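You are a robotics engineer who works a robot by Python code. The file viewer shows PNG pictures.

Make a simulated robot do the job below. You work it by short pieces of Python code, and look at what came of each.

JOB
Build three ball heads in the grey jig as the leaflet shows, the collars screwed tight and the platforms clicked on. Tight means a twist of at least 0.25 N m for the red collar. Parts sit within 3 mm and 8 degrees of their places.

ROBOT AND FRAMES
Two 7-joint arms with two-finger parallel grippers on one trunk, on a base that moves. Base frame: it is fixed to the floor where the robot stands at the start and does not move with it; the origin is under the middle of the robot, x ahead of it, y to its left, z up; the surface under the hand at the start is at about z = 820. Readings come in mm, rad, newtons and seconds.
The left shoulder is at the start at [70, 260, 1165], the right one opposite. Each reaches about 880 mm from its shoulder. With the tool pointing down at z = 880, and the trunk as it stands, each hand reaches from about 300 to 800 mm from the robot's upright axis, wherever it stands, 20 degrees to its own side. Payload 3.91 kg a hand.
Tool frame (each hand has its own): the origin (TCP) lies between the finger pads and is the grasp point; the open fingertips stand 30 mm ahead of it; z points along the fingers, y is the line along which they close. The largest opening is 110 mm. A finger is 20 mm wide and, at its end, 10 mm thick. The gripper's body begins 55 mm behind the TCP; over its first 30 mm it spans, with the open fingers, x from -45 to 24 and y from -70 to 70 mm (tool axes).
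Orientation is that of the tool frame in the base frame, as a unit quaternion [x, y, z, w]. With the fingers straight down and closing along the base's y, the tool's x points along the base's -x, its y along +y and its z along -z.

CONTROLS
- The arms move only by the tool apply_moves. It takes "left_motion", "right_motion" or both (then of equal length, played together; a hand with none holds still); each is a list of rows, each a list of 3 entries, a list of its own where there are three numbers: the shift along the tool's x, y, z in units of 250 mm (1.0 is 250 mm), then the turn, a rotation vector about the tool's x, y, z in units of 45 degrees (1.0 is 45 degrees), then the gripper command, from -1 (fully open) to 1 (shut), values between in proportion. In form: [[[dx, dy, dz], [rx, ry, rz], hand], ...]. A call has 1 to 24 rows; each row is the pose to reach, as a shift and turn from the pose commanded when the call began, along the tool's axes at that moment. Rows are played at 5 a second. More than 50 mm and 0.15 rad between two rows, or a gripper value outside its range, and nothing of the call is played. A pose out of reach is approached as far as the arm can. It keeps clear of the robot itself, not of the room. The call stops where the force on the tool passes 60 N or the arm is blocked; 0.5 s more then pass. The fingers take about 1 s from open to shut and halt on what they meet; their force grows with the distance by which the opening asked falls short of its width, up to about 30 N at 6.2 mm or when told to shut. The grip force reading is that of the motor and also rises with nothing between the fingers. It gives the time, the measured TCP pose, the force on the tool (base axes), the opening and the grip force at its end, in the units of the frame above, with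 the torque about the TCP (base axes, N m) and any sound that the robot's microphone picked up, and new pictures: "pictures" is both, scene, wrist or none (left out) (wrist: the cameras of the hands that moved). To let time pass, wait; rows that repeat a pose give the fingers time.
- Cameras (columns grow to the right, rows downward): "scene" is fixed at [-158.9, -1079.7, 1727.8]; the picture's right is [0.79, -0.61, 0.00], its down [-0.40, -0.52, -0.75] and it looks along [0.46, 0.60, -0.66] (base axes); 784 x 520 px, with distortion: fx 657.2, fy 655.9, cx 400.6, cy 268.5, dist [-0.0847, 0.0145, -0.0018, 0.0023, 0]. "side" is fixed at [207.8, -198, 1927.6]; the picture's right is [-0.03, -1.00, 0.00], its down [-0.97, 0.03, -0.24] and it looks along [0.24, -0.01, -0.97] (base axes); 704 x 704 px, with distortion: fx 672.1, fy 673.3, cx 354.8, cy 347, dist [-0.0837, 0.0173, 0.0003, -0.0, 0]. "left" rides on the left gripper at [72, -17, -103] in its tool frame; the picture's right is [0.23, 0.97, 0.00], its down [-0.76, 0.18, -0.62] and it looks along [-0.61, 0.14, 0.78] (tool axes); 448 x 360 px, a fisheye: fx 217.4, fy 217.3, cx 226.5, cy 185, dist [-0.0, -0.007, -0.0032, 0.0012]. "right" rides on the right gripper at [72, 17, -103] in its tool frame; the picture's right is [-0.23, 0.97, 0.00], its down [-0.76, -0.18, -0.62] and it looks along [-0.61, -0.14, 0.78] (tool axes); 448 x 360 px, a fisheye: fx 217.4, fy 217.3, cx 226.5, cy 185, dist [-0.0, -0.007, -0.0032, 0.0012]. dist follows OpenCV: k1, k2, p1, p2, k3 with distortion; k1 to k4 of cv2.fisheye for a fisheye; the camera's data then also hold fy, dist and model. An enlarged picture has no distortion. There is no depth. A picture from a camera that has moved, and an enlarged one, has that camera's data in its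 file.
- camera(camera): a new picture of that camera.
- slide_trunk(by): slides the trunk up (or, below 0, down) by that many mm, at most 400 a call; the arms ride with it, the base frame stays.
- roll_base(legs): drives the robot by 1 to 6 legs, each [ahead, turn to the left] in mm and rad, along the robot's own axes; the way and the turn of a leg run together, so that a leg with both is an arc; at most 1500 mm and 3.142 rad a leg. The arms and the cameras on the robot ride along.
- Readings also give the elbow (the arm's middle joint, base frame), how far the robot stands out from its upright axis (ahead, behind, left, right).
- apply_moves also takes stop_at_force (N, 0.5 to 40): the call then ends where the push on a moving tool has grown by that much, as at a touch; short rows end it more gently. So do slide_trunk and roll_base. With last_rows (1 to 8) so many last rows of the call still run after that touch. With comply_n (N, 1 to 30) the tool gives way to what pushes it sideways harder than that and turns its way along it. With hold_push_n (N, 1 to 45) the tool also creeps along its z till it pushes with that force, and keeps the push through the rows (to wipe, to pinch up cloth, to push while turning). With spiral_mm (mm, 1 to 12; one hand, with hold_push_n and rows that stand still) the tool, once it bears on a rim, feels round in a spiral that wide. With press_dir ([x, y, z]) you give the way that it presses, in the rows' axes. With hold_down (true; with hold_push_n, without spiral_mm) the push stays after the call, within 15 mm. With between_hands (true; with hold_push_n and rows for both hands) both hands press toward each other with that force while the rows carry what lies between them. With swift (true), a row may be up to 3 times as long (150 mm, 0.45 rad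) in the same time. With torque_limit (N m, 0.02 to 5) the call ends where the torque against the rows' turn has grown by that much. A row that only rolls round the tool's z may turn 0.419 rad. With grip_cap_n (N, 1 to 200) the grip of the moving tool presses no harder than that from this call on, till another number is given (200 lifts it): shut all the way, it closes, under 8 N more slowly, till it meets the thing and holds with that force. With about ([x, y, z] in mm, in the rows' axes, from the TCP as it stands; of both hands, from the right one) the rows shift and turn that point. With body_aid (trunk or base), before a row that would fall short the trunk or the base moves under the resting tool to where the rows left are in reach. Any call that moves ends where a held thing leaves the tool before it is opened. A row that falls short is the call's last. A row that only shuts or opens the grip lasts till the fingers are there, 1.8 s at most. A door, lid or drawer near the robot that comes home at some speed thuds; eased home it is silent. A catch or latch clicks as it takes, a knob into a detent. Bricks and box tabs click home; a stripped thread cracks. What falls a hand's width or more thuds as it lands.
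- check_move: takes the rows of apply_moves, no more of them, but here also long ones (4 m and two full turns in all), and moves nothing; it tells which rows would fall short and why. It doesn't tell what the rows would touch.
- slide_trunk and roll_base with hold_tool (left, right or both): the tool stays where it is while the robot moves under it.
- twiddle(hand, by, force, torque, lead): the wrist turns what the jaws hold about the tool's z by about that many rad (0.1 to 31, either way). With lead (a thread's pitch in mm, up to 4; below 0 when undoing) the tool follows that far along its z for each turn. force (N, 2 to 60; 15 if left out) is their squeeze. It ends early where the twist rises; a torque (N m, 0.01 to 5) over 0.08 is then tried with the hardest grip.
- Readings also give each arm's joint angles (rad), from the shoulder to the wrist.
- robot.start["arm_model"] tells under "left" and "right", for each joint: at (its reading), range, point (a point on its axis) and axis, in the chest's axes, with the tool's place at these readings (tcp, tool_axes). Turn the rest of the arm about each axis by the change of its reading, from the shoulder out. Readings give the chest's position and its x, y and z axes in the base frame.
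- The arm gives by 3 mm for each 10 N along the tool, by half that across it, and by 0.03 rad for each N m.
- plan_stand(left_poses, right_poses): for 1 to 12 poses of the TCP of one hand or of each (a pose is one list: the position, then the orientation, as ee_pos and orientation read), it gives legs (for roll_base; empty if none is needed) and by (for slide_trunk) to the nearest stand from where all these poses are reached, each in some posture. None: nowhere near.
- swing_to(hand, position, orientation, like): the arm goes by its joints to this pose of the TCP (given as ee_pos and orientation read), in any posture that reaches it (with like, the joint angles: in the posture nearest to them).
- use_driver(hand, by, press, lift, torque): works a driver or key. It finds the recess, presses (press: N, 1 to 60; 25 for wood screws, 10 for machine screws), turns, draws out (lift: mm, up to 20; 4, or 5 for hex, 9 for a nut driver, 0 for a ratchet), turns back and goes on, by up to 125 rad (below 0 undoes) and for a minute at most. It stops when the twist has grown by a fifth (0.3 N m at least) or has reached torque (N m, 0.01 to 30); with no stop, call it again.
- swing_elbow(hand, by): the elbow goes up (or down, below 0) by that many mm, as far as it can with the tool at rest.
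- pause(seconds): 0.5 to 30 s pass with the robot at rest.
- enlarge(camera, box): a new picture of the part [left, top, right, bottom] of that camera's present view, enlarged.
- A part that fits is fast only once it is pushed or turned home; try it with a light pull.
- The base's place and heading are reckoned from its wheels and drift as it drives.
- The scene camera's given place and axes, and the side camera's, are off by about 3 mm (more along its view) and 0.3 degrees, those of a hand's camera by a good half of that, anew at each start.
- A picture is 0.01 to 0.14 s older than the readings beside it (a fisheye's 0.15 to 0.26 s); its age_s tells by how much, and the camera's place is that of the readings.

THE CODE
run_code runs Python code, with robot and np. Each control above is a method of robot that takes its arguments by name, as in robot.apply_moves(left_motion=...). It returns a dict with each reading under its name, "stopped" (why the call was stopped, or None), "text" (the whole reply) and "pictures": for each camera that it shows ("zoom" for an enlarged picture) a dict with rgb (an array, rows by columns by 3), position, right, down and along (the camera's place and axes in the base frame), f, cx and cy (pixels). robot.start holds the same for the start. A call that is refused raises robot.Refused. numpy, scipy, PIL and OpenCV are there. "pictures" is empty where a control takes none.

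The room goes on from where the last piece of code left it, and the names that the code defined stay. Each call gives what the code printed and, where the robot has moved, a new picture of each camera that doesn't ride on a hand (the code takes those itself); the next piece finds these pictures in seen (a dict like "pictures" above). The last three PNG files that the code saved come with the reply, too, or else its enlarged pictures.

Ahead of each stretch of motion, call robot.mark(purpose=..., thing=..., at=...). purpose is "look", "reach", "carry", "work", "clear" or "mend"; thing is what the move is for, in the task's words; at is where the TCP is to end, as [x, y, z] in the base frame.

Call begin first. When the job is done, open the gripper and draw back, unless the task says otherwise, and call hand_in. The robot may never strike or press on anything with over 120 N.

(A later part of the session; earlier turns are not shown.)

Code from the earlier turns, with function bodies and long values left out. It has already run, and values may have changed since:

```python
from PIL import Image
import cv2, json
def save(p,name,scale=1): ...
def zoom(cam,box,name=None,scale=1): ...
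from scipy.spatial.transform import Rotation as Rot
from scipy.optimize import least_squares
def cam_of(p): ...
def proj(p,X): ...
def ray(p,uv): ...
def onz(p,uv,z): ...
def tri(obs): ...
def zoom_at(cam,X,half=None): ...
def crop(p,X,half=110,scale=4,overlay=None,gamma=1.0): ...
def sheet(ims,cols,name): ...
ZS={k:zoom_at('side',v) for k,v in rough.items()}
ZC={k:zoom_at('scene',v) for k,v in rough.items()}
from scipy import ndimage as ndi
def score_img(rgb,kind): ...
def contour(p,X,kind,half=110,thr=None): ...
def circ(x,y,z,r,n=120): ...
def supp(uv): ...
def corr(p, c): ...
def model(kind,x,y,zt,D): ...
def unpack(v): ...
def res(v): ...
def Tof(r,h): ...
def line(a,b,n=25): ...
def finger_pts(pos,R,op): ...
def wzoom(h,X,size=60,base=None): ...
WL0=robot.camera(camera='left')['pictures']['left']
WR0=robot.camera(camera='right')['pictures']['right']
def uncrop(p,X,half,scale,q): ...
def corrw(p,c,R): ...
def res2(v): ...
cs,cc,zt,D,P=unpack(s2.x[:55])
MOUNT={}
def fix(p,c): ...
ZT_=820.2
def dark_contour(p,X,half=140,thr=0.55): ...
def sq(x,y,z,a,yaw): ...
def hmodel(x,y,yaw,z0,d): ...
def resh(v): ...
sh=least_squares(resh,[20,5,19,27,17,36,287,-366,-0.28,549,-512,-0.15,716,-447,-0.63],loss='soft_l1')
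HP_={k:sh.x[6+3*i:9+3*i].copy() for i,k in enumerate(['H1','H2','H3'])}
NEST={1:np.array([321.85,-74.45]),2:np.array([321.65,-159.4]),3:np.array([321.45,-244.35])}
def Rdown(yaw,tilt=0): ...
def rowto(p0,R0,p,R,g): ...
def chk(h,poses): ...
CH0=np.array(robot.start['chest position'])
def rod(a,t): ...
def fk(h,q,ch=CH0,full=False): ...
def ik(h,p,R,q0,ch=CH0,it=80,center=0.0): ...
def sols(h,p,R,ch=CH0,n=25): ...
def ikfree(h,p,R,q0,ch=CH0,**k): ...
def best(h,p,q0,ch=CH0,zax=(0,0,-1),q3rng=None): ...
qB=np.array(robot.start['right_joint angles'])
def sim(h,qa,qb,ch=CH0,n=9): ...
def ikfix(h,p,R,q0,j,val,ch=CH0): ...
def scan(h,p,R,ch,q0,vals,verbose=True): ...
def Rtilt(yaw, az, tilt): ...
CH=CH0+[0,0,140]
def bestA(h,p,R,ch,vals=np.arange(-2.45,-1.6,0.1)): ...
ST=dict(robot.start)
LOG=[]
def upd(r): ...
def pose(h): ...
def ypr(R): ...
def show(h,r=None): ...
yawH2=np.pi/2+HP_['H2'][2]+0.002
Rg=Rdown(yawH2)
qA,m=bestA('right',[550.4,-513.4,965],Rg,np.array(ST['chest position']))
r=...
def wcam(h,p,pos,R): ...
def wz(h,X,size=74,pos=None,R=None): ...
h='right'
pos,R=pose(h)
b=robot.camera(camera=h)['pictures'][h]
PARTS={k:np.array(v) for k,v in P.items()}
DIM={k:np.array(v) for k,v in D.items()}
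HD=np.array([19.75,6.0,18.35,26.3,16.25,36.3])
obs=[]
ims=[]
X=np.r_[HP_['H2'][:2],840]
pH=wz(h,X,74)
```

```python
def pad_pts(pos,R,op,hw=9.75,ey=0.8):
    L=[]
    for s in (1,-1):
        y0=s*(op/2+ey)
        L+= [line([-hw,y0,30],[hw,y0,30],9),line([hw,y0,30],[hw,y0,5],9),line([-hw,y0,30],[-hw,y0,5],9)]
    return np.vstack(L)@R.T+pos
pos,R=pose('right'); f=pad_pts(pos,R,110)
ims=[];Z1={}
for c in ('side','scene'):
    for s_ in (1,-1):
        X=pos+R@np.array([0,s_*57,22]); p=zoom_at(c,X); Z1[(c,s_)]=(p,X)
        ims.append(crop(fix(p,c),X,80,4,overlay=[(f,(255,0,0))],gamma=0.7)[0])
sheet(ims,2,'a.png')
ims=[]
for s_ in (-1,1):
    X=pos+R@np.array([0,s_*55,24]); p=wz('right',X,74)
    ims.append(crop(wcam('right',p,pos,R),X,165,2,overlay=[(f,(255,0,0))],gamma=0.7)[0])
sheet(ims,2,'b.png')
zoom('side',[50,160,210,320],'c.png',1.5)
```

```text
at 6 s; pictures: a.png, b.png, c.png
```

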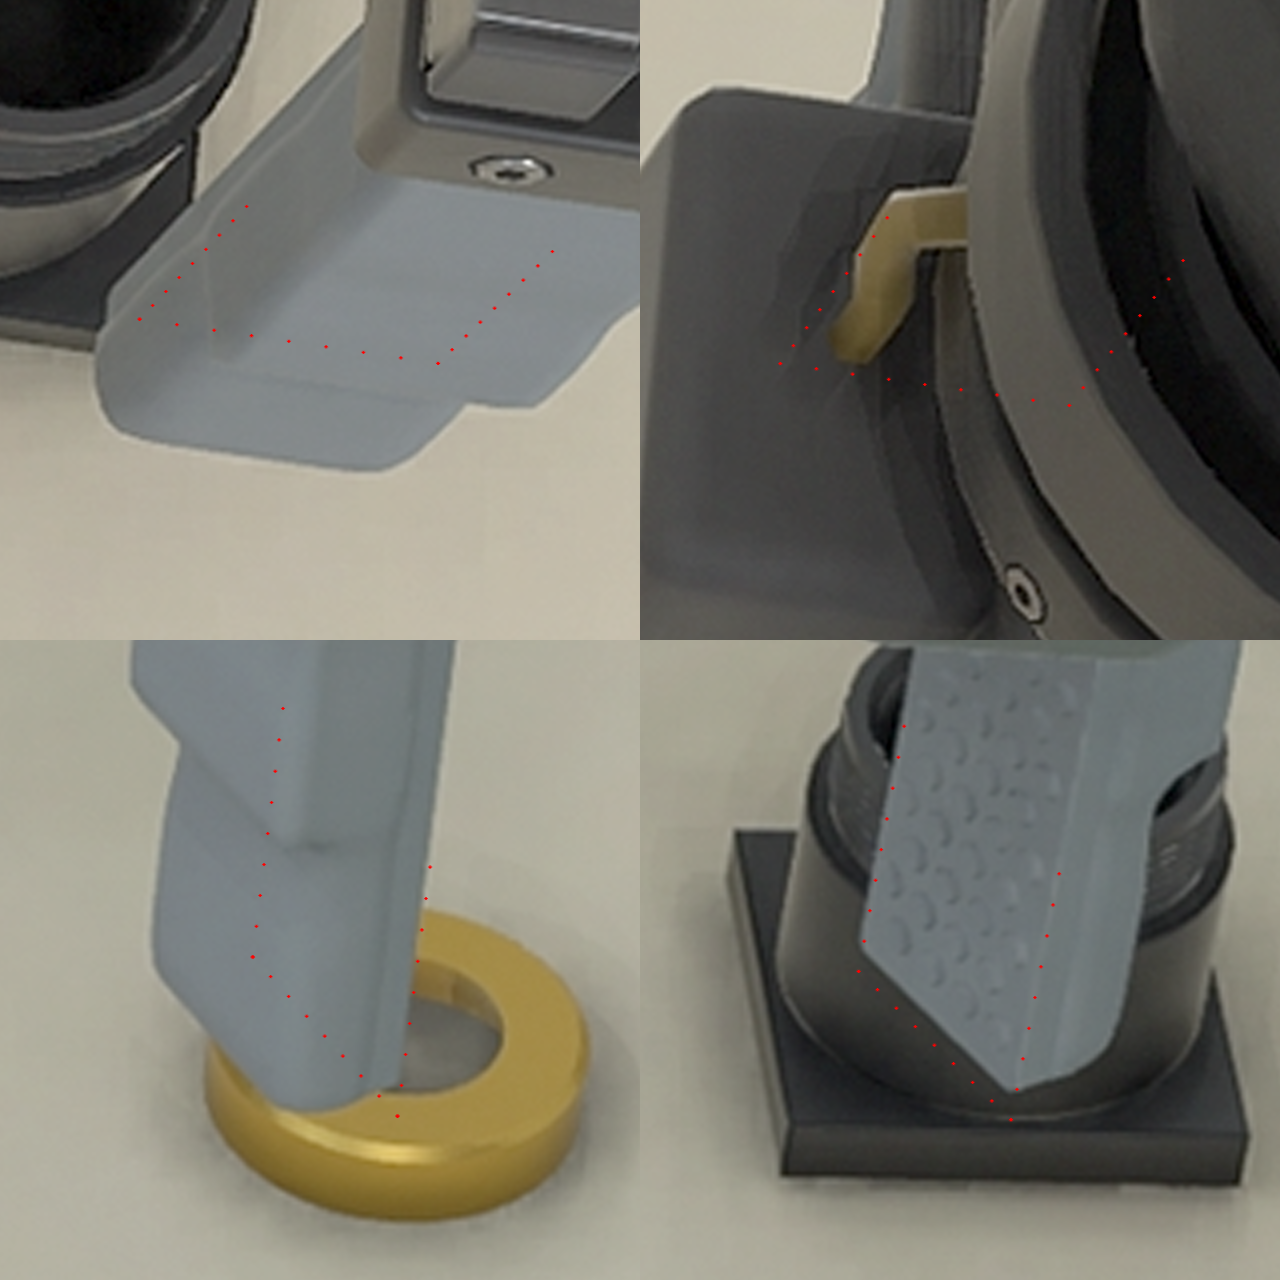

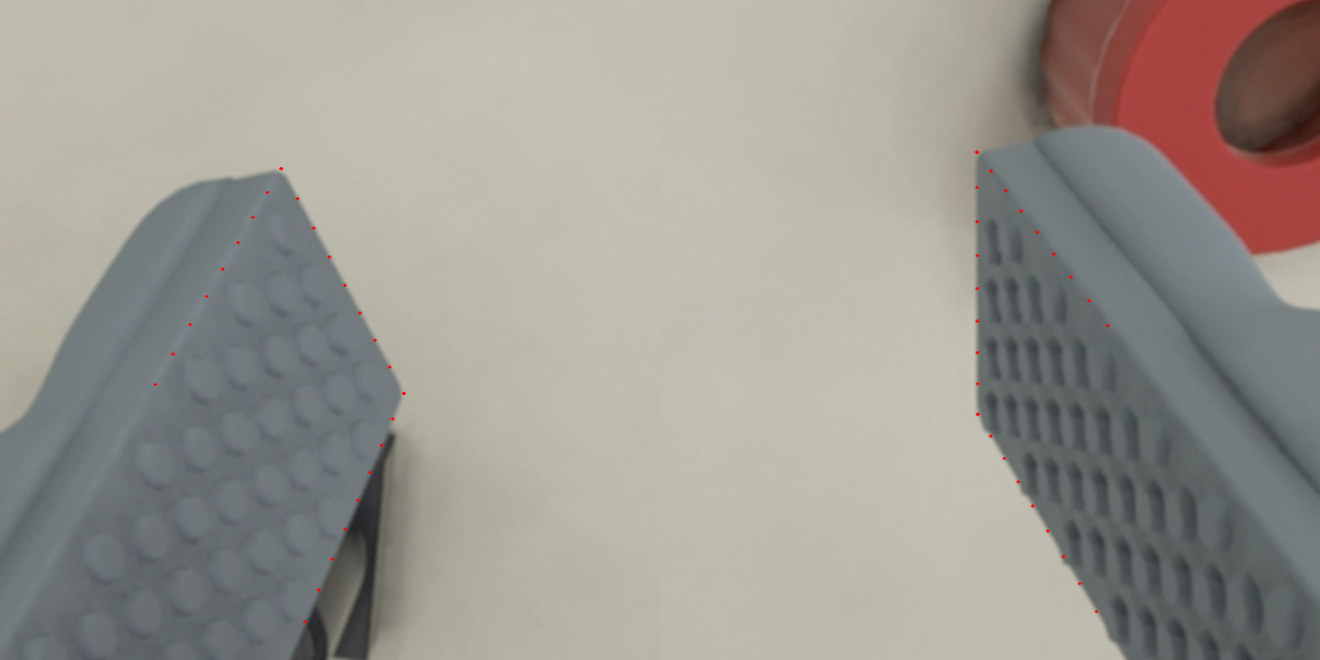

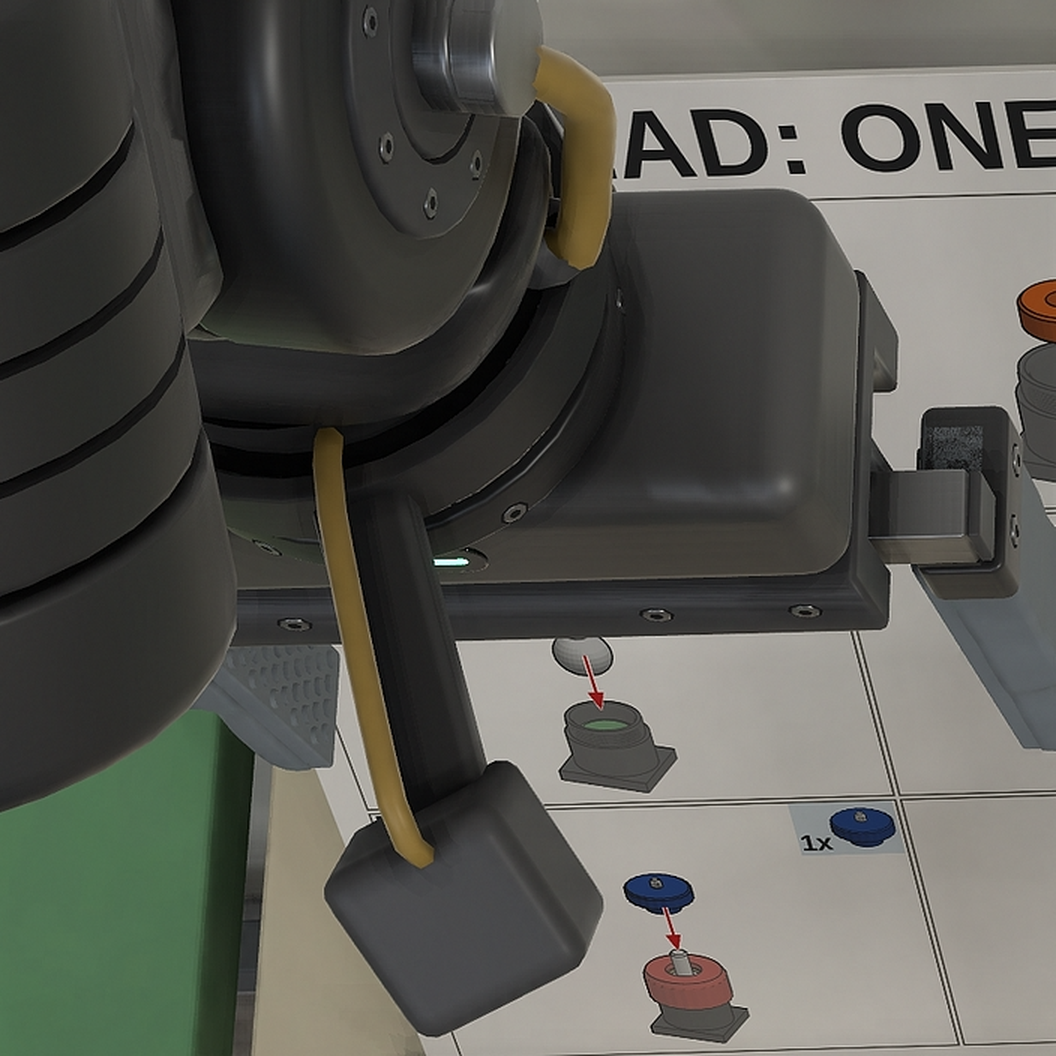

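```python
def rect(p,c,z,half=25,res=0.1,gamma=1.0):
    n=int(2*half/res)+1; a=np.linspace(-half,half,n)
    XX,YY=np.meshgrid(a,a,indexing='ij')   # rows: -x ; cols: -y (like the side camera)
    pts=np.stack([c[0]-XX.ravel(),c[1]-YY.ravel(),np.full(XX.size,z)],1)
    uv=proj(p,pts).astype(np.float32)
    im=p['rgb'] if gamma==1 else (255*(p['rgb']/255.)**gamma).astype(np.uint8)
    return cv2.remap(im,uv[:,0].reshape(n,n),uv[:,1].reshape(n,n),cv2.INTER_CUBIC)
def rings(im,half,res,rs,col=(255,0,0),off=(0,0)):
    c=half/res
    for r_ in rs:
        for a in np.linspace(0,2*np.pi,36,endpoint=False):
            cv2.circle(im,(int((c+(r_*np.cos(a)-off[1])/res)*16),int((c+(r_*np.sin(a)-off[0])/res)*16)),14,col,-1,cv2.LINE_AA,4)
    return im
def fit_hand(h,obs,pos,R,rot=False,zprior=1.0):
    # obs: (pic, model points, contour, dirmask)
    def f(v):
        RR_=Rot.from_rotvec(np.radians(v[3:6])).as_matrix()@R; out=[]
        for p,M,ct,mask in obs:
            d=supp(proj(wcam(h,p,pos+v[:3],RR_),M))-supp(ct)
            out.append((d if mask is None else d[mask])/2)
        out.append(v[:3]/[5,5,zprior]); out.append(v[3:]/(0.15 if rot else 1e-3))
        return np.concatenate(out)
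    s=least_squares(f,np.zeros(6),loss='soft_l1'); return s.x,np.std(s.fun)*2
O=[(p,model(k[0],*PARTS[k],ZT_,DIM),ct,None) for p,k,ct in obs if k in('Y3','O2')]
ctH=dark_contour(wcam('right',pH,pos,R),np.r_[HP_['H2'][:2],840]+[0,-2,0],half=220,thr=0.6)
O.append((pH,hmodel(*HP_['H2'],ZT_,HD),ctH,None))
for oo in (O,O[:2],O[2:]):
    print(fit_hand('right',oo,pos,R,True,3))
v,_=fit_hand('right',O,pos,R,True,3)
q=wcam('right',pH,pos+v[:3],Rot.from_rotvec(np.radians(v[3:6])).as_matrix()@R)
a=rings(rect(q,HP_['H2'],ZT_+36.3,25,0.07,0.55),25,0.07,[13,14.3,16.3])
b_=rect(q,HP_['H2'],ZT_+6,28,0.0784,0.55)
for X in sq(0,0,0,19.75,HP_['H2'][2]): cv2.circle(b_,(int((28-X[1])/0.0784),int((28-X[0])/0.0784)),2,(255,0,0),-1)
sheet([a,b_[:a.shape[0],:a.shape[1]]],2,'a.png')
```

```text
(array([ 0.97998672,  1.82390994, -1.19352205,  0.59512338, -0.17959912, -0.15527582]), np.float64(2.229353984908316))
(array([ 1.39836597,  3.03814366,  0.1304553 ,  0.06935173,  0.05455035, -0.21840383]), np.float64(0.8423815533104255))
(array([ 1.4862484 ,  3.9325589 , -3.3790076 , -0.10252967, -0.00468705, -0.03271007]), np.float64(2.7538736917313194))
at 6 s; pictures: a.png
```

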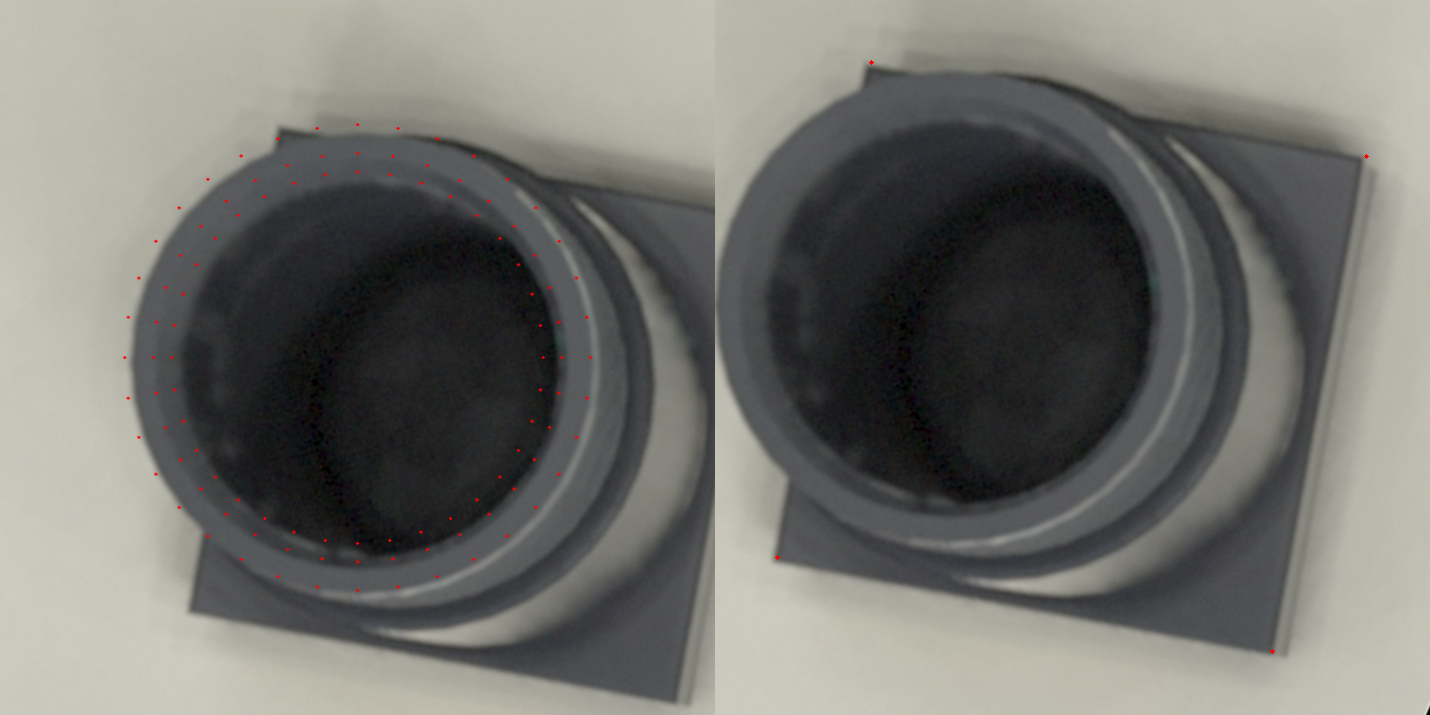

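```python
CMD={'right':np.array([550.4,-513.4,965,yawH2,0.0]),'left':np.array([457.6,3.9,1307.6,0.0,0.0])}
OPEN={'right':110.,'left':110.}
DELTA={'right':np.array([1.4,2.1,-0.4]),'left':np.zeros(3)}   # true - commanded
def gcmd(w): return float(np.clip(1-2*w/110.,-1,1))
def Rof(v): return Rdown(v[3],v[4])
def dense(way,rad):
    way=[np.array(w,float) for w in way]; pts=[way[0]]
    for i in range(1,len(way)-1):
        a,b,c=way[i-1],way[i],way[i+1]; la=np.linalg.norm((b-a)[:3]); lc=np.linalg.norm((c-b)[:3])
        ra,rc=rad[i-1] if isinstance(rad[i-1],tuple) else (rad[i-1],rad[i-1])
        fa=min(ra/max(la,1e-6),1.0 if i==1 else 0.5); fc=min(rc/max(lc,1e-6),1.0 if i==len(way)-2 else 0.5)
        A=b+(a-b)*fa; C_=b+(c-b)*fc
        pts+=list(np.linspace(pts[-1],A,60)[1:])
        for t in np.linspace(0,1,60)[1:]: pts.append((1-t)**2*A+2*t*(1-t)*b+t*t*C_)
    pts+=list(np.linspace(pts[-1],way[-1],60)[1:])
    pts=np.array(pts); keep=np.r_[True,np.abs(np.diff(pts,axis=0)).max(1)>1e-9]
    return pts[keep]
def timed(pts,vmax=0.9,acc=0.28,vend=0.0):
    d=np.diff(pts,axis=0); dl=np.linalg.norm(d[:,:3],axis=1)
    ds=np.maximum(dl/50,np.linalg.norm(d[:,3:5],axis=1)/0.15); s=np.r_[0,np.cumsum(ds)]
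    n=400; si=np.linspace(0,s[-1],n); Pn=np.stack([np.interp(si,s,pts[:,j]) for j in range(pts.shape[1])],1); h_=si[1]
    k=np.zeros(n); w=8
    k[w:-w]=np.linalg.norm(Pn[2*w:,:3]-2*Pn[w:-w,:3]+Pn[:-2*w,:3],axis=1)/50/(w*h_)**2
    v=np.minimum(vmax,np.sqrt(0.33/np.maximum(k,1e-6))); v[0]=0.02; v[-1]=max(vend,0.02)
    for i in range(1,n): v[i]=min(v[i],np.sqrt(v[i-1]**2+2*acc*h_))
    for i in range(n-2,-1,-1): v[i]=min(v[i],np.sqrt(v[i+1]**2+2*acc*0.8*h_))
    t=np.r_[0,np.cumsum(2*h_/(v[1:]+v[:-1]))]; N=max(int(np.ceil(t[-1])),1)
    ti=np.arange(1,N+1)*t[-1]/N
    return np.stack([np.interp(ti,t,Pn[:,j]) for j in range(Pn.shape[1])],1)
def rows_of(h,poses,opens):
    p0=CMD[h][:3]; R0=Rof(CMD[h])
    return [rowto(p0,R0,v[:3],Rof(v),gcmd(w)) for v,w in zip(poses,opens)]
def play(h,poses,opens,check=False,quiet=False,**kw):
    poses=np.array(poses,float); opens=np.broadcast_to(opens,len(poses))
    rows=rows_of(h,poses,opens)
    if check:
        t=robot.check_move(**{h+'_motion':rows})['text']
        if 'every row is in reach' not in t: raise Exception(t)
    r=upd(robot.apply_moves(**{h+'_motion':rows},**kw))
    OPEN[h]=float(opens[-1])
    if r['stopped'] is None: CMD[h]=poses[-1].copy()
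    if not quiet: show(h,r); print('   rows',len(rows),'read-cmd',(pose(h)[0]-CMD[h][:3]).round(1))
    return r
def tgt(h,p,yaw,tilt=0.0): return np.r_[np.array(p,float)-DELTA[h],yaw,tilt]
T=tgt('right',[*HP_['H2'][:2],863],yawH2)
ps=timed(dense([CMD['right'],np.r_[T[:2],900,T[3:]],T],[30]),vmax=0.6)
op=[54]*len(ps)
robot.mark(purpose='reach',thing='black housing',at=T[:3].tolist())
r=play('right',list(ps)+[T],op+[0],check=True,grip_cap_n=22)
```

```text
right t 9.9 p [ 548.7 -516.1  862. ] yaw/lean (1.381, array([-0.0044, -0.001 ])) F [-0.3, -0.4, 1.0] T [-0.03, -0.01, -0.05] op 35.9 gf 17.8 q [ 1.42  0.81 -2.06  1.07 -0.99  0.18  0.52] chest z 1307.7 stopped None
  >> right joints allow a turn about the tool's z of: [2.793, -3.665]
   rows 7 read-cmd [-0.3 -0.6 -1.4]
at 10 s; pictures: scene, side
```

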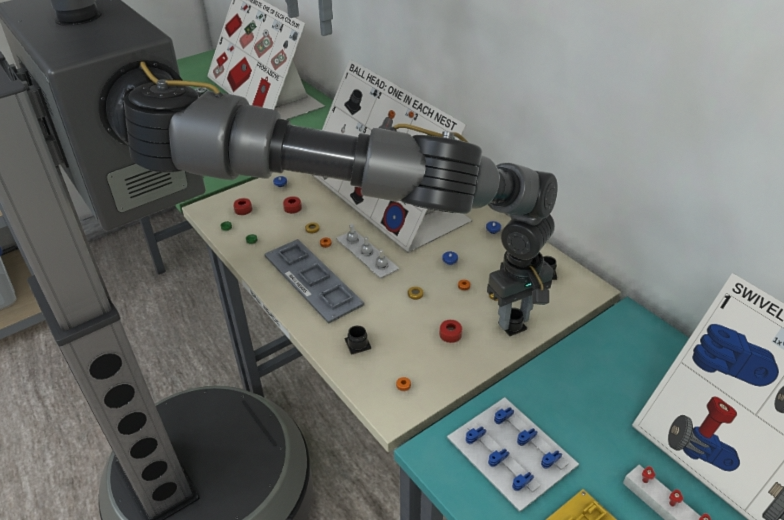

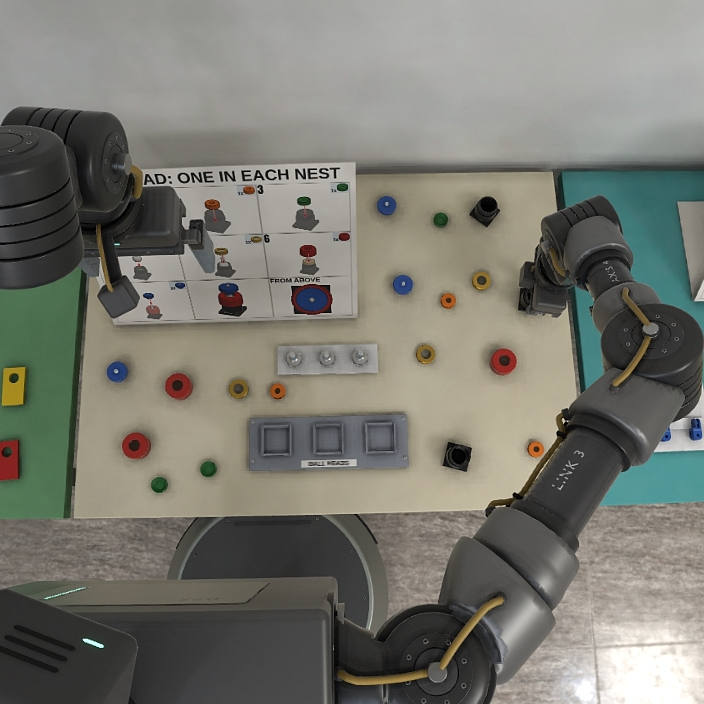

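```python
def true_pose(h): return CMD[h][:3]+DELTA[h],Rof(CMD[h])
pos,R=true_pose('right')
X=np.r_[HP_['H2'][:2],838]
p=wz('right',X,110,pos,R); q=wcam('right',p,pos,R)
hm=hmodel(*HP_['H2'],ZT_,HD); ov=[(hm[:8],(255,0,0)),(hm[8::4],(255,0,0)),(pad_pts(pos,R,36.7),(0,255,0))]
a=crop(q,X,200,2,overlay=ov,gamma=0.6)[0]
pc=fix(zoom_at('scene',X),'scene'); b_=crop(pc,X,100,4,overlay=ov,gamma=0.6)[0]
sheet([a,b_],2,'a.png')
```

```text
at 10 s; pictures: a.png
```

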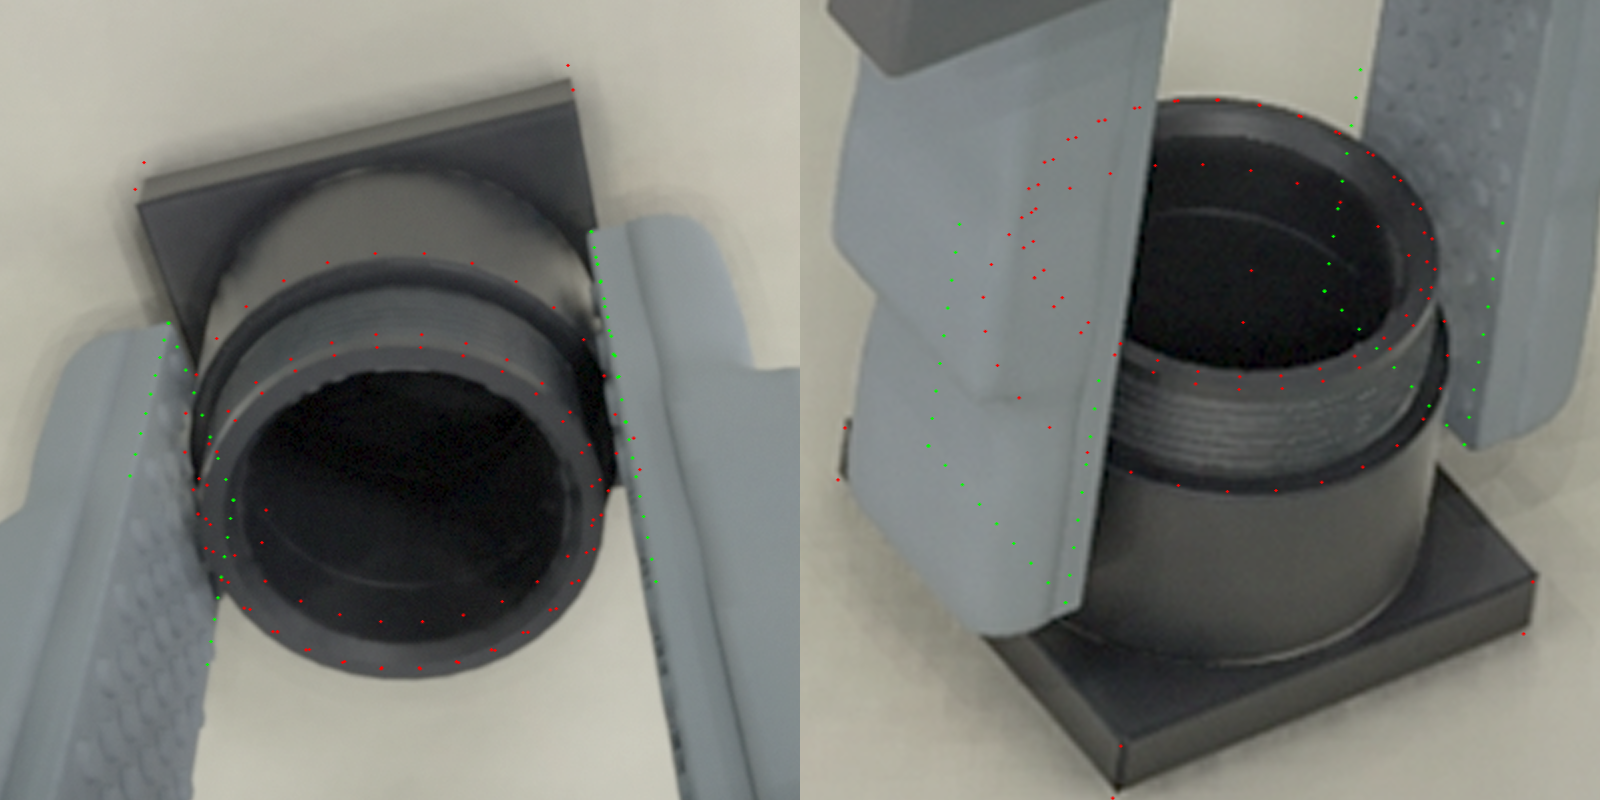

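```python
def gray(p,mode='L'):
    f=p['rgb'].astype(np.float32)
    if mode=='L': g=np.log(f.mean(2)+12)
    else: g=score_img(p['rgb'],mode)[0]*3
    return cv2.GaussianBlur(g,(0,0),0.8)
def find_edges(p,G,pts,outp,pol,rng_):
    # pts: 3D points; outp: 3D points a little to the 'outer' side; tangent from neighbours. pol=+1: outer side brighter
    uv=proj(p,pts); t=np.gradient(uv,axis=0); t/=np.linalg.norm(t,axis=1)[:,None]+1e-9
    n=np.stack([t[:,1],-t[:,0]],1); sg=np.sign(((proj(p,outp)-uv)*n).sum(1)); n*=sg[:,None]
    s=np.arange(-rng_,rng_+0.01,0.5); prof=0
    for o in (-2,-1,0,1,2):
        Q=uv[:,None,:]+n[:,None,:]*s[None,:,None]+o*t[:,None,:]
        prof=prof+ndi.map_coordinates(G,[Q[...,1],Q[...,0]],order=1,mode='nearest')/5
    g=np.gradient(prof,axis=1)*2
    g=np.abs(g) if pol==0 else g*pol
    gw=g*np.exp(-0.5*(s/(rng_*0.9))**2)
    i=np.clip(gw.argmax(1),1,len(s)-2); r_=np.arange(len(i))
    a,b,c=g[r_,i-1],g[r_,i],g[r_,i+1]; off=np.clip(0.5*(a-c)/np.minimum(a-2*b+c,-1e-9),-1,1)*0.5
    H,W=G.shape; ins=(uv[:,0]>3)&(uv[:,0]<W-4)&(uv[:,1]>3)&(uv[:,1]<H-4)
    return uv+n*(s[i]+off)[:,None],n,(b>0.012)&ins
def edge_fit(views,v0,sig,ranges=(14,8,4,3)):
    # views: list of (pic, fn(v)->list of (pts,outp,pol,mode))
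    v=np.array(v0,float); v0=v.copy(); sig=np.array(sig,float); Gs={}
    for rg in ranges:
        E=[]
        for iv,(p,fn) in enumerate(views):
            for ic,(pts,outp,pol,mode) in enumerate(fn(v)):
                if (iv,mode) not in Gs: Gs[(iv,mode)]=gray(p,mode)
                E.append((iv,ic)+find_edges(p,Gs[(iv,mode)],pts,outp,pol,rg))
        def f(x):
            cur=[fn(x) for p,fn in views]
            return np.concatenate([((proj(views[iv][0],cur[iv][ic][0])-uv)*n).sum(1)[ok] for iv,ic,uv,n,ok in E]+[(x-v0)/sig])
        s=least_squares(f,v,loss='cauchy',f_scale=max(rg/5,0.7)); v=s.x
    r=s.fun[:-len(v)]
    return v,E,(len(r),round(float(np.median(np.abs(r))),2),round(float((np.abs(r)<1.5).mean()),2))
def draw_fit(views,v,E,X,half,scale,iv=0,gamma=0.6):
    p,fn=views[iv]; im,(u0,v0,s)=crop(p,X,half,scale,overlay=[(c[0],(255,0,0)) for c in fn(v)],gamma=gamma)
    for jv,ic,uv,n,ok in E:
        if jv==iv:
            for a in uv[ok]: cv2.circle(im,(int(((a[0]-u0)*s+(s-1)/2)*16),int(((a[1]-v0)*s+(s-1)/2)*16)),10,(0,255,0),-1,cv2.LINE_AA,4)
    return im
def arc(c,z,r,a0,a1,pol,mode='L',n=None):
    n=n or max(int(abs(a1-a0)/5),4); a=np.radians(np.linspace(a0,a1,n)); u=np.stack([np.cos(a),np.sin(a),0*a],1); C_=np.array([c[0],c[1],z])
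    return (C_+r*u,C_+(r+0.3)*u,pol,mode)
def seg(A,B,out,pol,n=14,t0=0.06,t1=0.94,mode='L'):
    t=np.linspace(t0,t1,n)[:,None]; pts=np.array(A)*(1-t)+np.array(B)*t
    return (pts,pts+0.3*np.array(out),pol,mode)
def az_to(p,c): d=p['position'][:2]-np.array(c[:2]); return np.degrees(np.arctan2(d[1],d[0]))
def base_edges(p,x,y,z0,yaw,a_,t_,top=True,bottom=True,sides=None,t0=0.06,t1=0.94):
    out=[]; T_=sq(x,y,z0+t_,a_,yaw); B=sq(x,y,z0,a_,yaw); cam=p['position'][:2]-[x,y]; cam/=np.linalg.norm(cam)
    for i in range(4):
        nrm=(T_[i]+T_[(i+1)%4])/2-[x,y,z0+t_]; nrm/=np.linalg.norm(nrm)
        if nrm[:2]@cam>0.3:
            if top: out.append(seg(T_[i],T_[(i+1)%4],nrm,0,t0=t0,t1=t1))
            if bottom: out.append(seg(B[i],B[(i+1)%4],nrm,1,t0=t0,t1=t1))
        elif nrm[:2]@cam>-0.5:
            A_,B2=T_[i],T_[(i+1)%4]
            if (A_[:2]-B2[:2])@cam<0: A_,B2=B2,A_
            out.append(seg(A_,B2,nrm,1,n=6,t0=0.03,t1=0.25))
    return out
def fnw(v):
    x,y,z0,yaw=v[0]+v[9],v[1]+v[10],ZT_+v[11],v[2]; az=az_to(q,(x,y))
    return base_edges(q,x,y,z0,yaw,v[3],v[4])+[arc((x,y),z0+v[5],v[6],az+125,az+235,1),arc((x,y),z0+v[7],v[8],az-180,az+180,1)]
def fns(v):
    x,y,z0,yaw=v[0],v[1],ZT_,v[2]; az=az_to(pc,(x,y)); T_=sq(x,y,z0+v[4],v[3],yaw); B=sq(x,y,z0,v[3],yaw)
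    return [seg(T_[1],T_[2],[0,-1,0],0),seg(B[1],B[2],[0,-1,0],1),seg(T_[1],T_[0],[1,0,0],1,n=6,t1=0.35),seg(B[2],B[3],[-1,0,0],1,n=6,t1=0.35),arc((x,y),z0+v[5],v[6],az+125,az+200,1),arc((x,y),z0+v[7],v[8],az-30,az+200,1)]
views=[(q,fnw),(pc,fns)]
v,E,st=edge_fit(views,[*HP_['H2'],19.75,6,36.3,16.2,34.9,12.9,0,0.5,0],[2,2,0.05,0.5,0.5,0.5,0.5,0.5,0.5,2,2,1.5],ranges=(10,6,4,3))
print(v.round(3),st)
sheet([draw_fit(views,v,E,X,200,2,0),draw_fit(views,v,E,X,100,4,1)],2,'a.png')
```

```text
[ 551.416 -512.771   -0.179   20.086    5.35    34.725   16.348   33.274   13.459   -0.582    0.851    0.233] (235, 0.23, 0.91)
at 10 s; pictures: a.png
```

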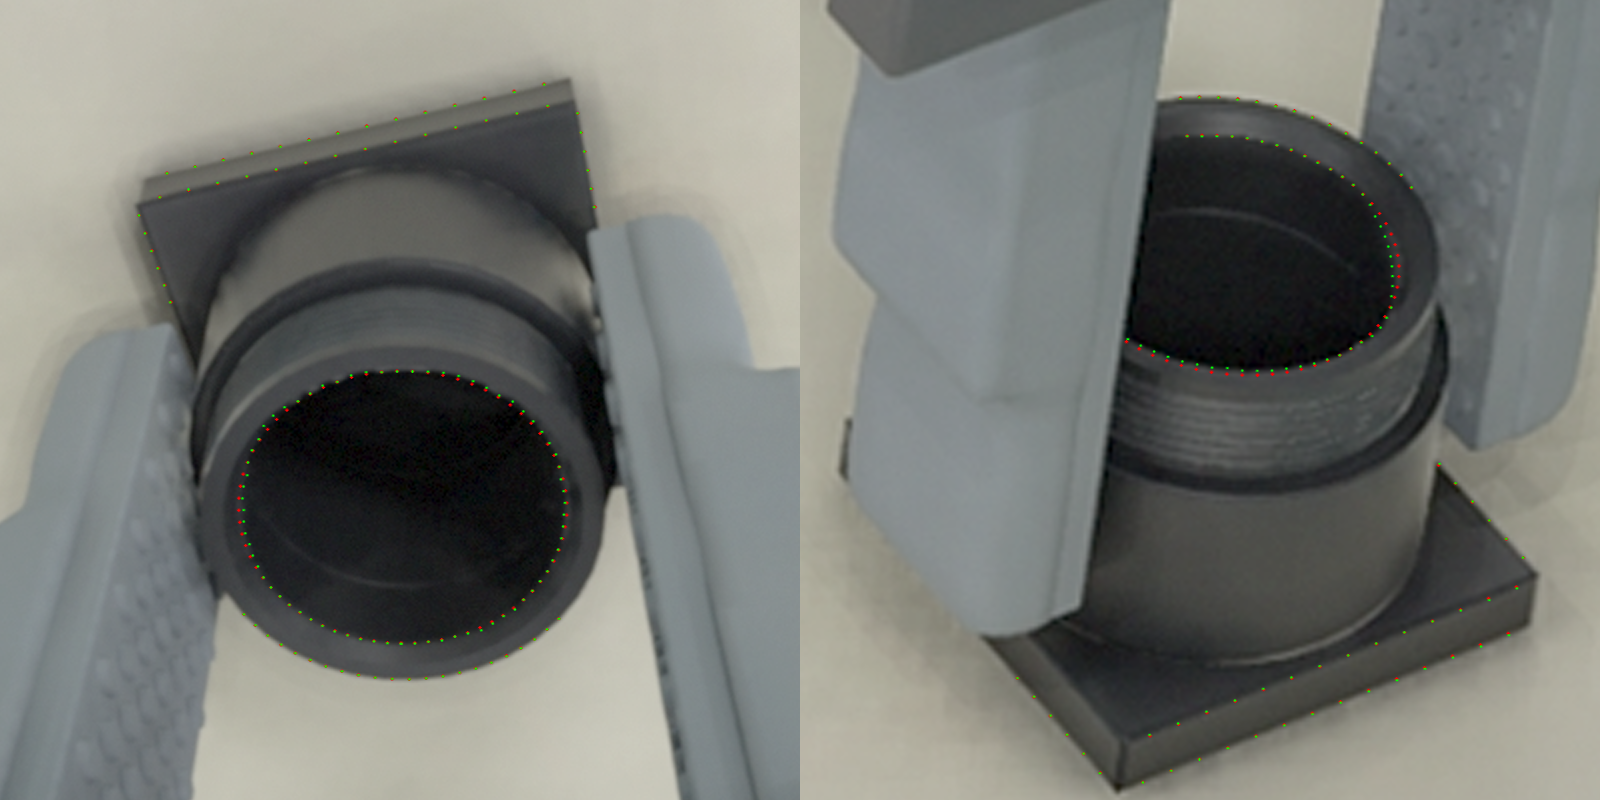

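```python
def mkfn(p,i,c):
    def fn(v):
        x,y,yaw=v[6+3*i:9+3*i]; az=az_to(p,(x,y))
        E_=base_edges(p,x,y,ZT_,yaw,v[0],v[1],t0=0.04,t1=0.96)
        if c=='side' and i==0: E_=E_[:]+[]
        return E_+[arc((x,y),ZT_+v[2],v[3],az+140,az+220,1),arc((x,y),ZT_+v[4],v[5],az-180,az+180,1) if c=='side' else arc((x,y),ZT_+v[4],v[5],az+100,az+260,1)]
    return fn
views=[(fix(Z[k],c),mkfn(fix(Z[k],c),i,c)) for c,Z in (('side',ZS),('scene',ZC)) for i,k in enumerate(['H1','H2','H3'])]
v,E,st=edge_fit(views,np.r_[19.9,5.6,35.5,16.3,34,13.2,sh.x[6:]],[1]*6+[2,2,0.1]*3,ranges=(5,4,3,2.5))
print(v.round(3),st)
sheet([draw_fit(views,v,E,[*v[6+3*(j%3):8+3*(j%3)],838],110,2,j) for j in range(6)],3,'a.png')
```

```text
Traceback (most recent call last):
  File "code29", line 10, in <module>
    v,E,st=edge_fit(views,np.r_[19.9,5.6,35.5,16.3,34,13.2,sh.x[6:]],[1]*6+[2,2,0.1]*3,ranges=(5,4,3,2.5))
           ~~~~~~~~^^^^^^^^^^^^^^^^^^^^^^^^^^^^^^^^^^^^^^^^^^^^^^^^^^^^^^^^^^^^^^^^^^^^^^^^^^^^^^^^^^^^^^^
  File "code28", line 34, in edge_fit
    s=least_squares(f,v,loss='cauchy',f_scale=max(rg/5,0.7)); v=s.x
  File "code28", line 33, in f
    return np.concatenate([((proj(views[iv][0],cur[iv][ic][0])-uv)*n).sum(1)[ok] for iv,ic,uv,n,ok in E]+[(x-v0)/sig])
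                             ~~~~~~~~~~~~~~~~~~~~~~~~~~~~~~~~~^~~
ValueError: operands could not be broadcast together with shapes (15,2) (16,2)
at 10 s; pictures: none, as the robot has not moved
```

```python
def arc(c,z,r,a0,a1,pol,mode='L',n=None):
    n=n or max(int(abs(a1-a0)/5+0.01),4); a=np.radians(np.linspace(a0,a1,n)); u=np.stack([np.cos(a),np.sin(a),0*a],1); C_=np.array([c[0],c[1],z])
    return (C_+r*u,C_+(r+0.3)*u,pol,mode)
v,E,st=edge_fit(views,np.r_[19.9,5.6,35.5,16.3,34,13.2,sh.x[6:]],[1]*6+[2,2,0.1]*3,ranges=(5,4,3,2.5))
print(v.round(3),st)
sheet([draw_fit(views,v,E,[*v[6+3*(j%3):8+3*(j%3)],838],110,2,j) for j in range(6)],3,'a.png')
```

```text
[  19.518    5.839   34.899   17.011   34.114   13.257  287.294 -368.658   -0.288  549.875 -513.19    -0.184  717.367 -445.87    -0.685] (696, 0.56, 0.87)
at 10 s; pictures: a.png
```

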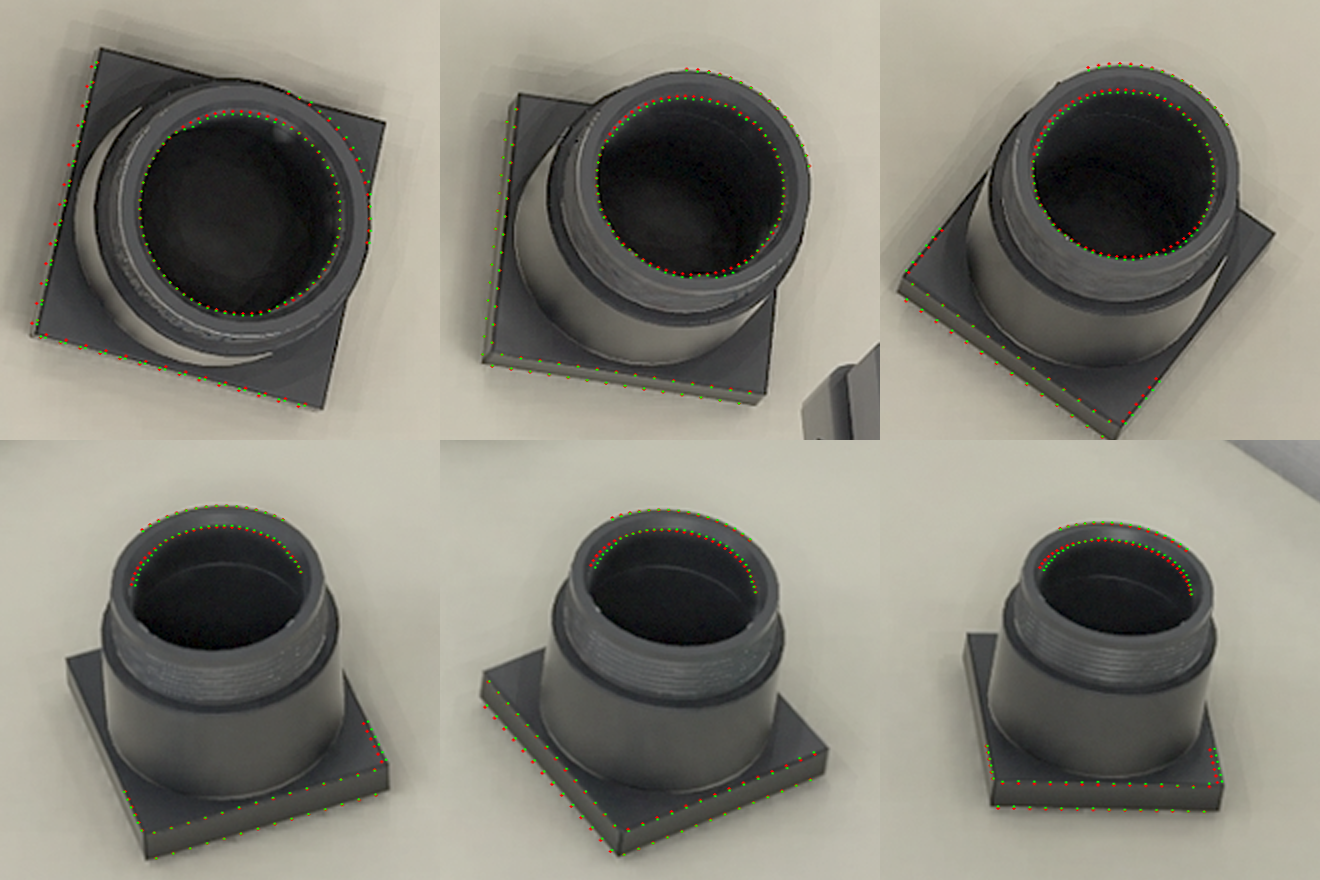

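```python
for i,k in enumerate(['H1','H2','H3']): HP_[k]=(v[6+3*i:9+3*i]+sh.x[6+3*i:9+3*i])/2
def gray(p,mode='L'):
    f=p['rgb'].astype(np.float32)
    if mode=='L': g=f.mean(2)/80.
    else: g=score_img(p['rgb'],mode)[0]*3
    return cv2.GaussianBlur(g,(0,0),0.8)
def hop(h,T,zc,rad=(35,35),vmax=0.9,via=()):
    A=CMD[h].copy(); up=A.copy(); up[2]=max(zc,A[2]); ov=T.copy(); ov[2]=max(zc,T[2])
    way=[A]; rads=[]
    if up[2]-A[2]>1: way.append(up); rads.append(rad[0])
    for w in via: way.append(np.array(w,float)); rads.append(80)
    if ov[2]-T[2]>1: way.append(ov); rads.append(rad[1])
    way.append(T)
    return timed(dense(way,rads),vmax=vmax)
INH=np.array([-1.55,-0.15,42.6])   # housing's foot in the tool frame
yawN=1.5628
def tcp_for(X,inh,yaw,tilt=0.0): return np.array(X,float)-Rdown(yaw,tilt)@inh
T=tgt('right',tcp_for([*NEST[1],841],INH,yawN),yawN)
ps=hop('right',T,930,rad=((45,70),(30,60)))
print(len(ps)); print(ps.round(1))
robot.mark(purpose='carry',thing='black housing',at=T[:3].tolist())
r=play('right',ps,0,check=True)
```

```text
18
[[ 549.  -515.5  871.     1.4    0. ]
 [ 548.8 -515.1  891.8    1.4    0. ]
 [ 544.  -505.9  913.5    1.4    0. ]
 [ 532.1 -483.2  926.5    1.4    0. ]
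 [ 513.2 -447.   930.     1.4    0. ]
 [ 492.9 -408.2  930.     1.4    0. ]
 [ 472.6 -369.4  930.     1.4    0. ]
 [ 452.3 -330.6  930.     1.5    0. ]
 [ 432.  -291.8  930.     1.5    0. ]
 [ 411.8 -253.   930.     1.5    0. ]
 [ 391.5 -214.2  930.     1.5    0. ]
 [ 371.2 -175.4  930.     1.5    0. ]
 [ 351.7 -138.2  930.     1.5    0. ]
 [ 336.7 -109.4  930.     1.6    0. ]
 [ 326.7  -90.5  925.3    1.6    0. ]
 [ 321.5  -80.4  906.9    1.6    0. ]
 [ 320.4  -78.2  890.3    1.6    0. ]
 [ 320.3  -78.1  884.     1.6    0. ]]
right t 14.0 p [320.7 -77.2 884.7] yaw/lean (1.5623, array([-0.0014,  0.0014])) F [-0.2, 0.8, 0.2] T [0.0, -0.02, 0.01] op 35.9 gf 18.0 q [ 1.42  0.08 -2.05  2.13 -1.22 -0.38  2.03] chest z 1302.2 stopped None
  >> right joints allow a turn about the tool's z of: [0.873, -5.061]
   rows 18 read-cmd [0.4 0.9 0.7]
at 14 s; pictures: scene, side
```

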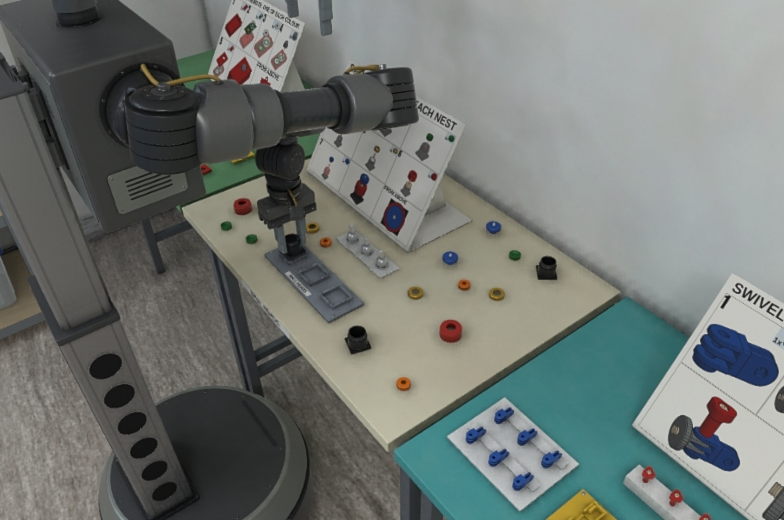

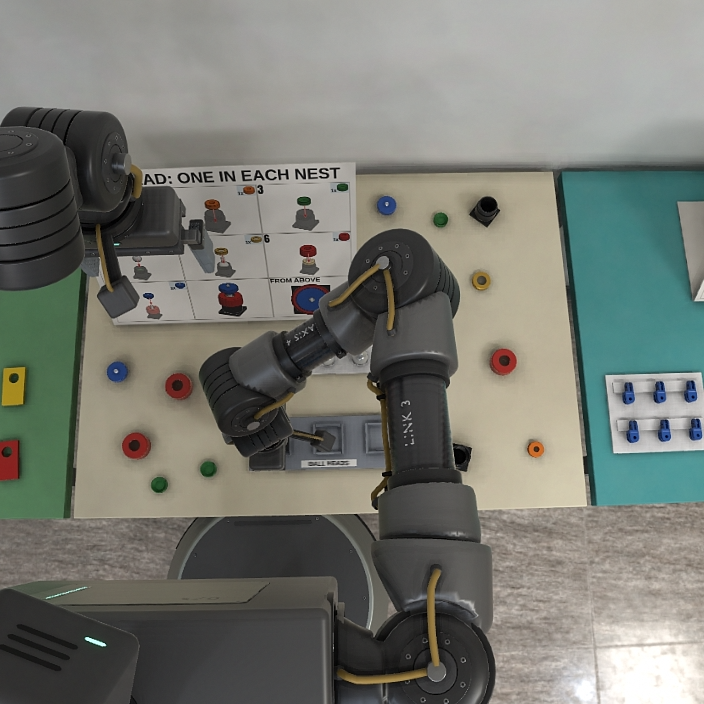

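```python
pos,R=true_pose('right')
X=np.r_[NEST[1],850]
q=wcam('right',wz('right',X+[0,-3,0],120,pos,R),pos,R); pc=fix(zoom_at('scene',X),'scene')
def sqline(x,y,z,a,yaw,n=12):
    c=sq(x,y,z,a,yaw); return np.vstack([line(c[i],c[(i+1)%4],n) for i in range(4)])
foot=pos+R@INH
ov=[(sqline(*NEST[1],836,24.3,-0.002),(0,255,0)),(sq(*foot,19.8,0),(255,0,0)),(sq(*foot[:2],foot[2]+5.8,19.8,0),(255,0,0)),(circ(*foot[:2],foot[2]+34,13.2,24),(255,0,0))]
sheet([crop(q,X,200,2,overlay=ov,gamma=0.6)[0],crop(pc,X,100,4,overlay=ov,gamma=0.6)[0]],2,'a.png')
q2=wcam('right',wz('right',np.r_[NEST[2],836],110,pos,R),pos,R)
Image.fromarray(crop(q2,np.r_[NEST[2],836],200,2,overlay=[(sqline(*NEST[2],836,24.3,-0.002),(0,255,0))],gamma=0.6)[0]).save('b.png')
```

```text
at 14 s; pictures: a.png, b.png
```

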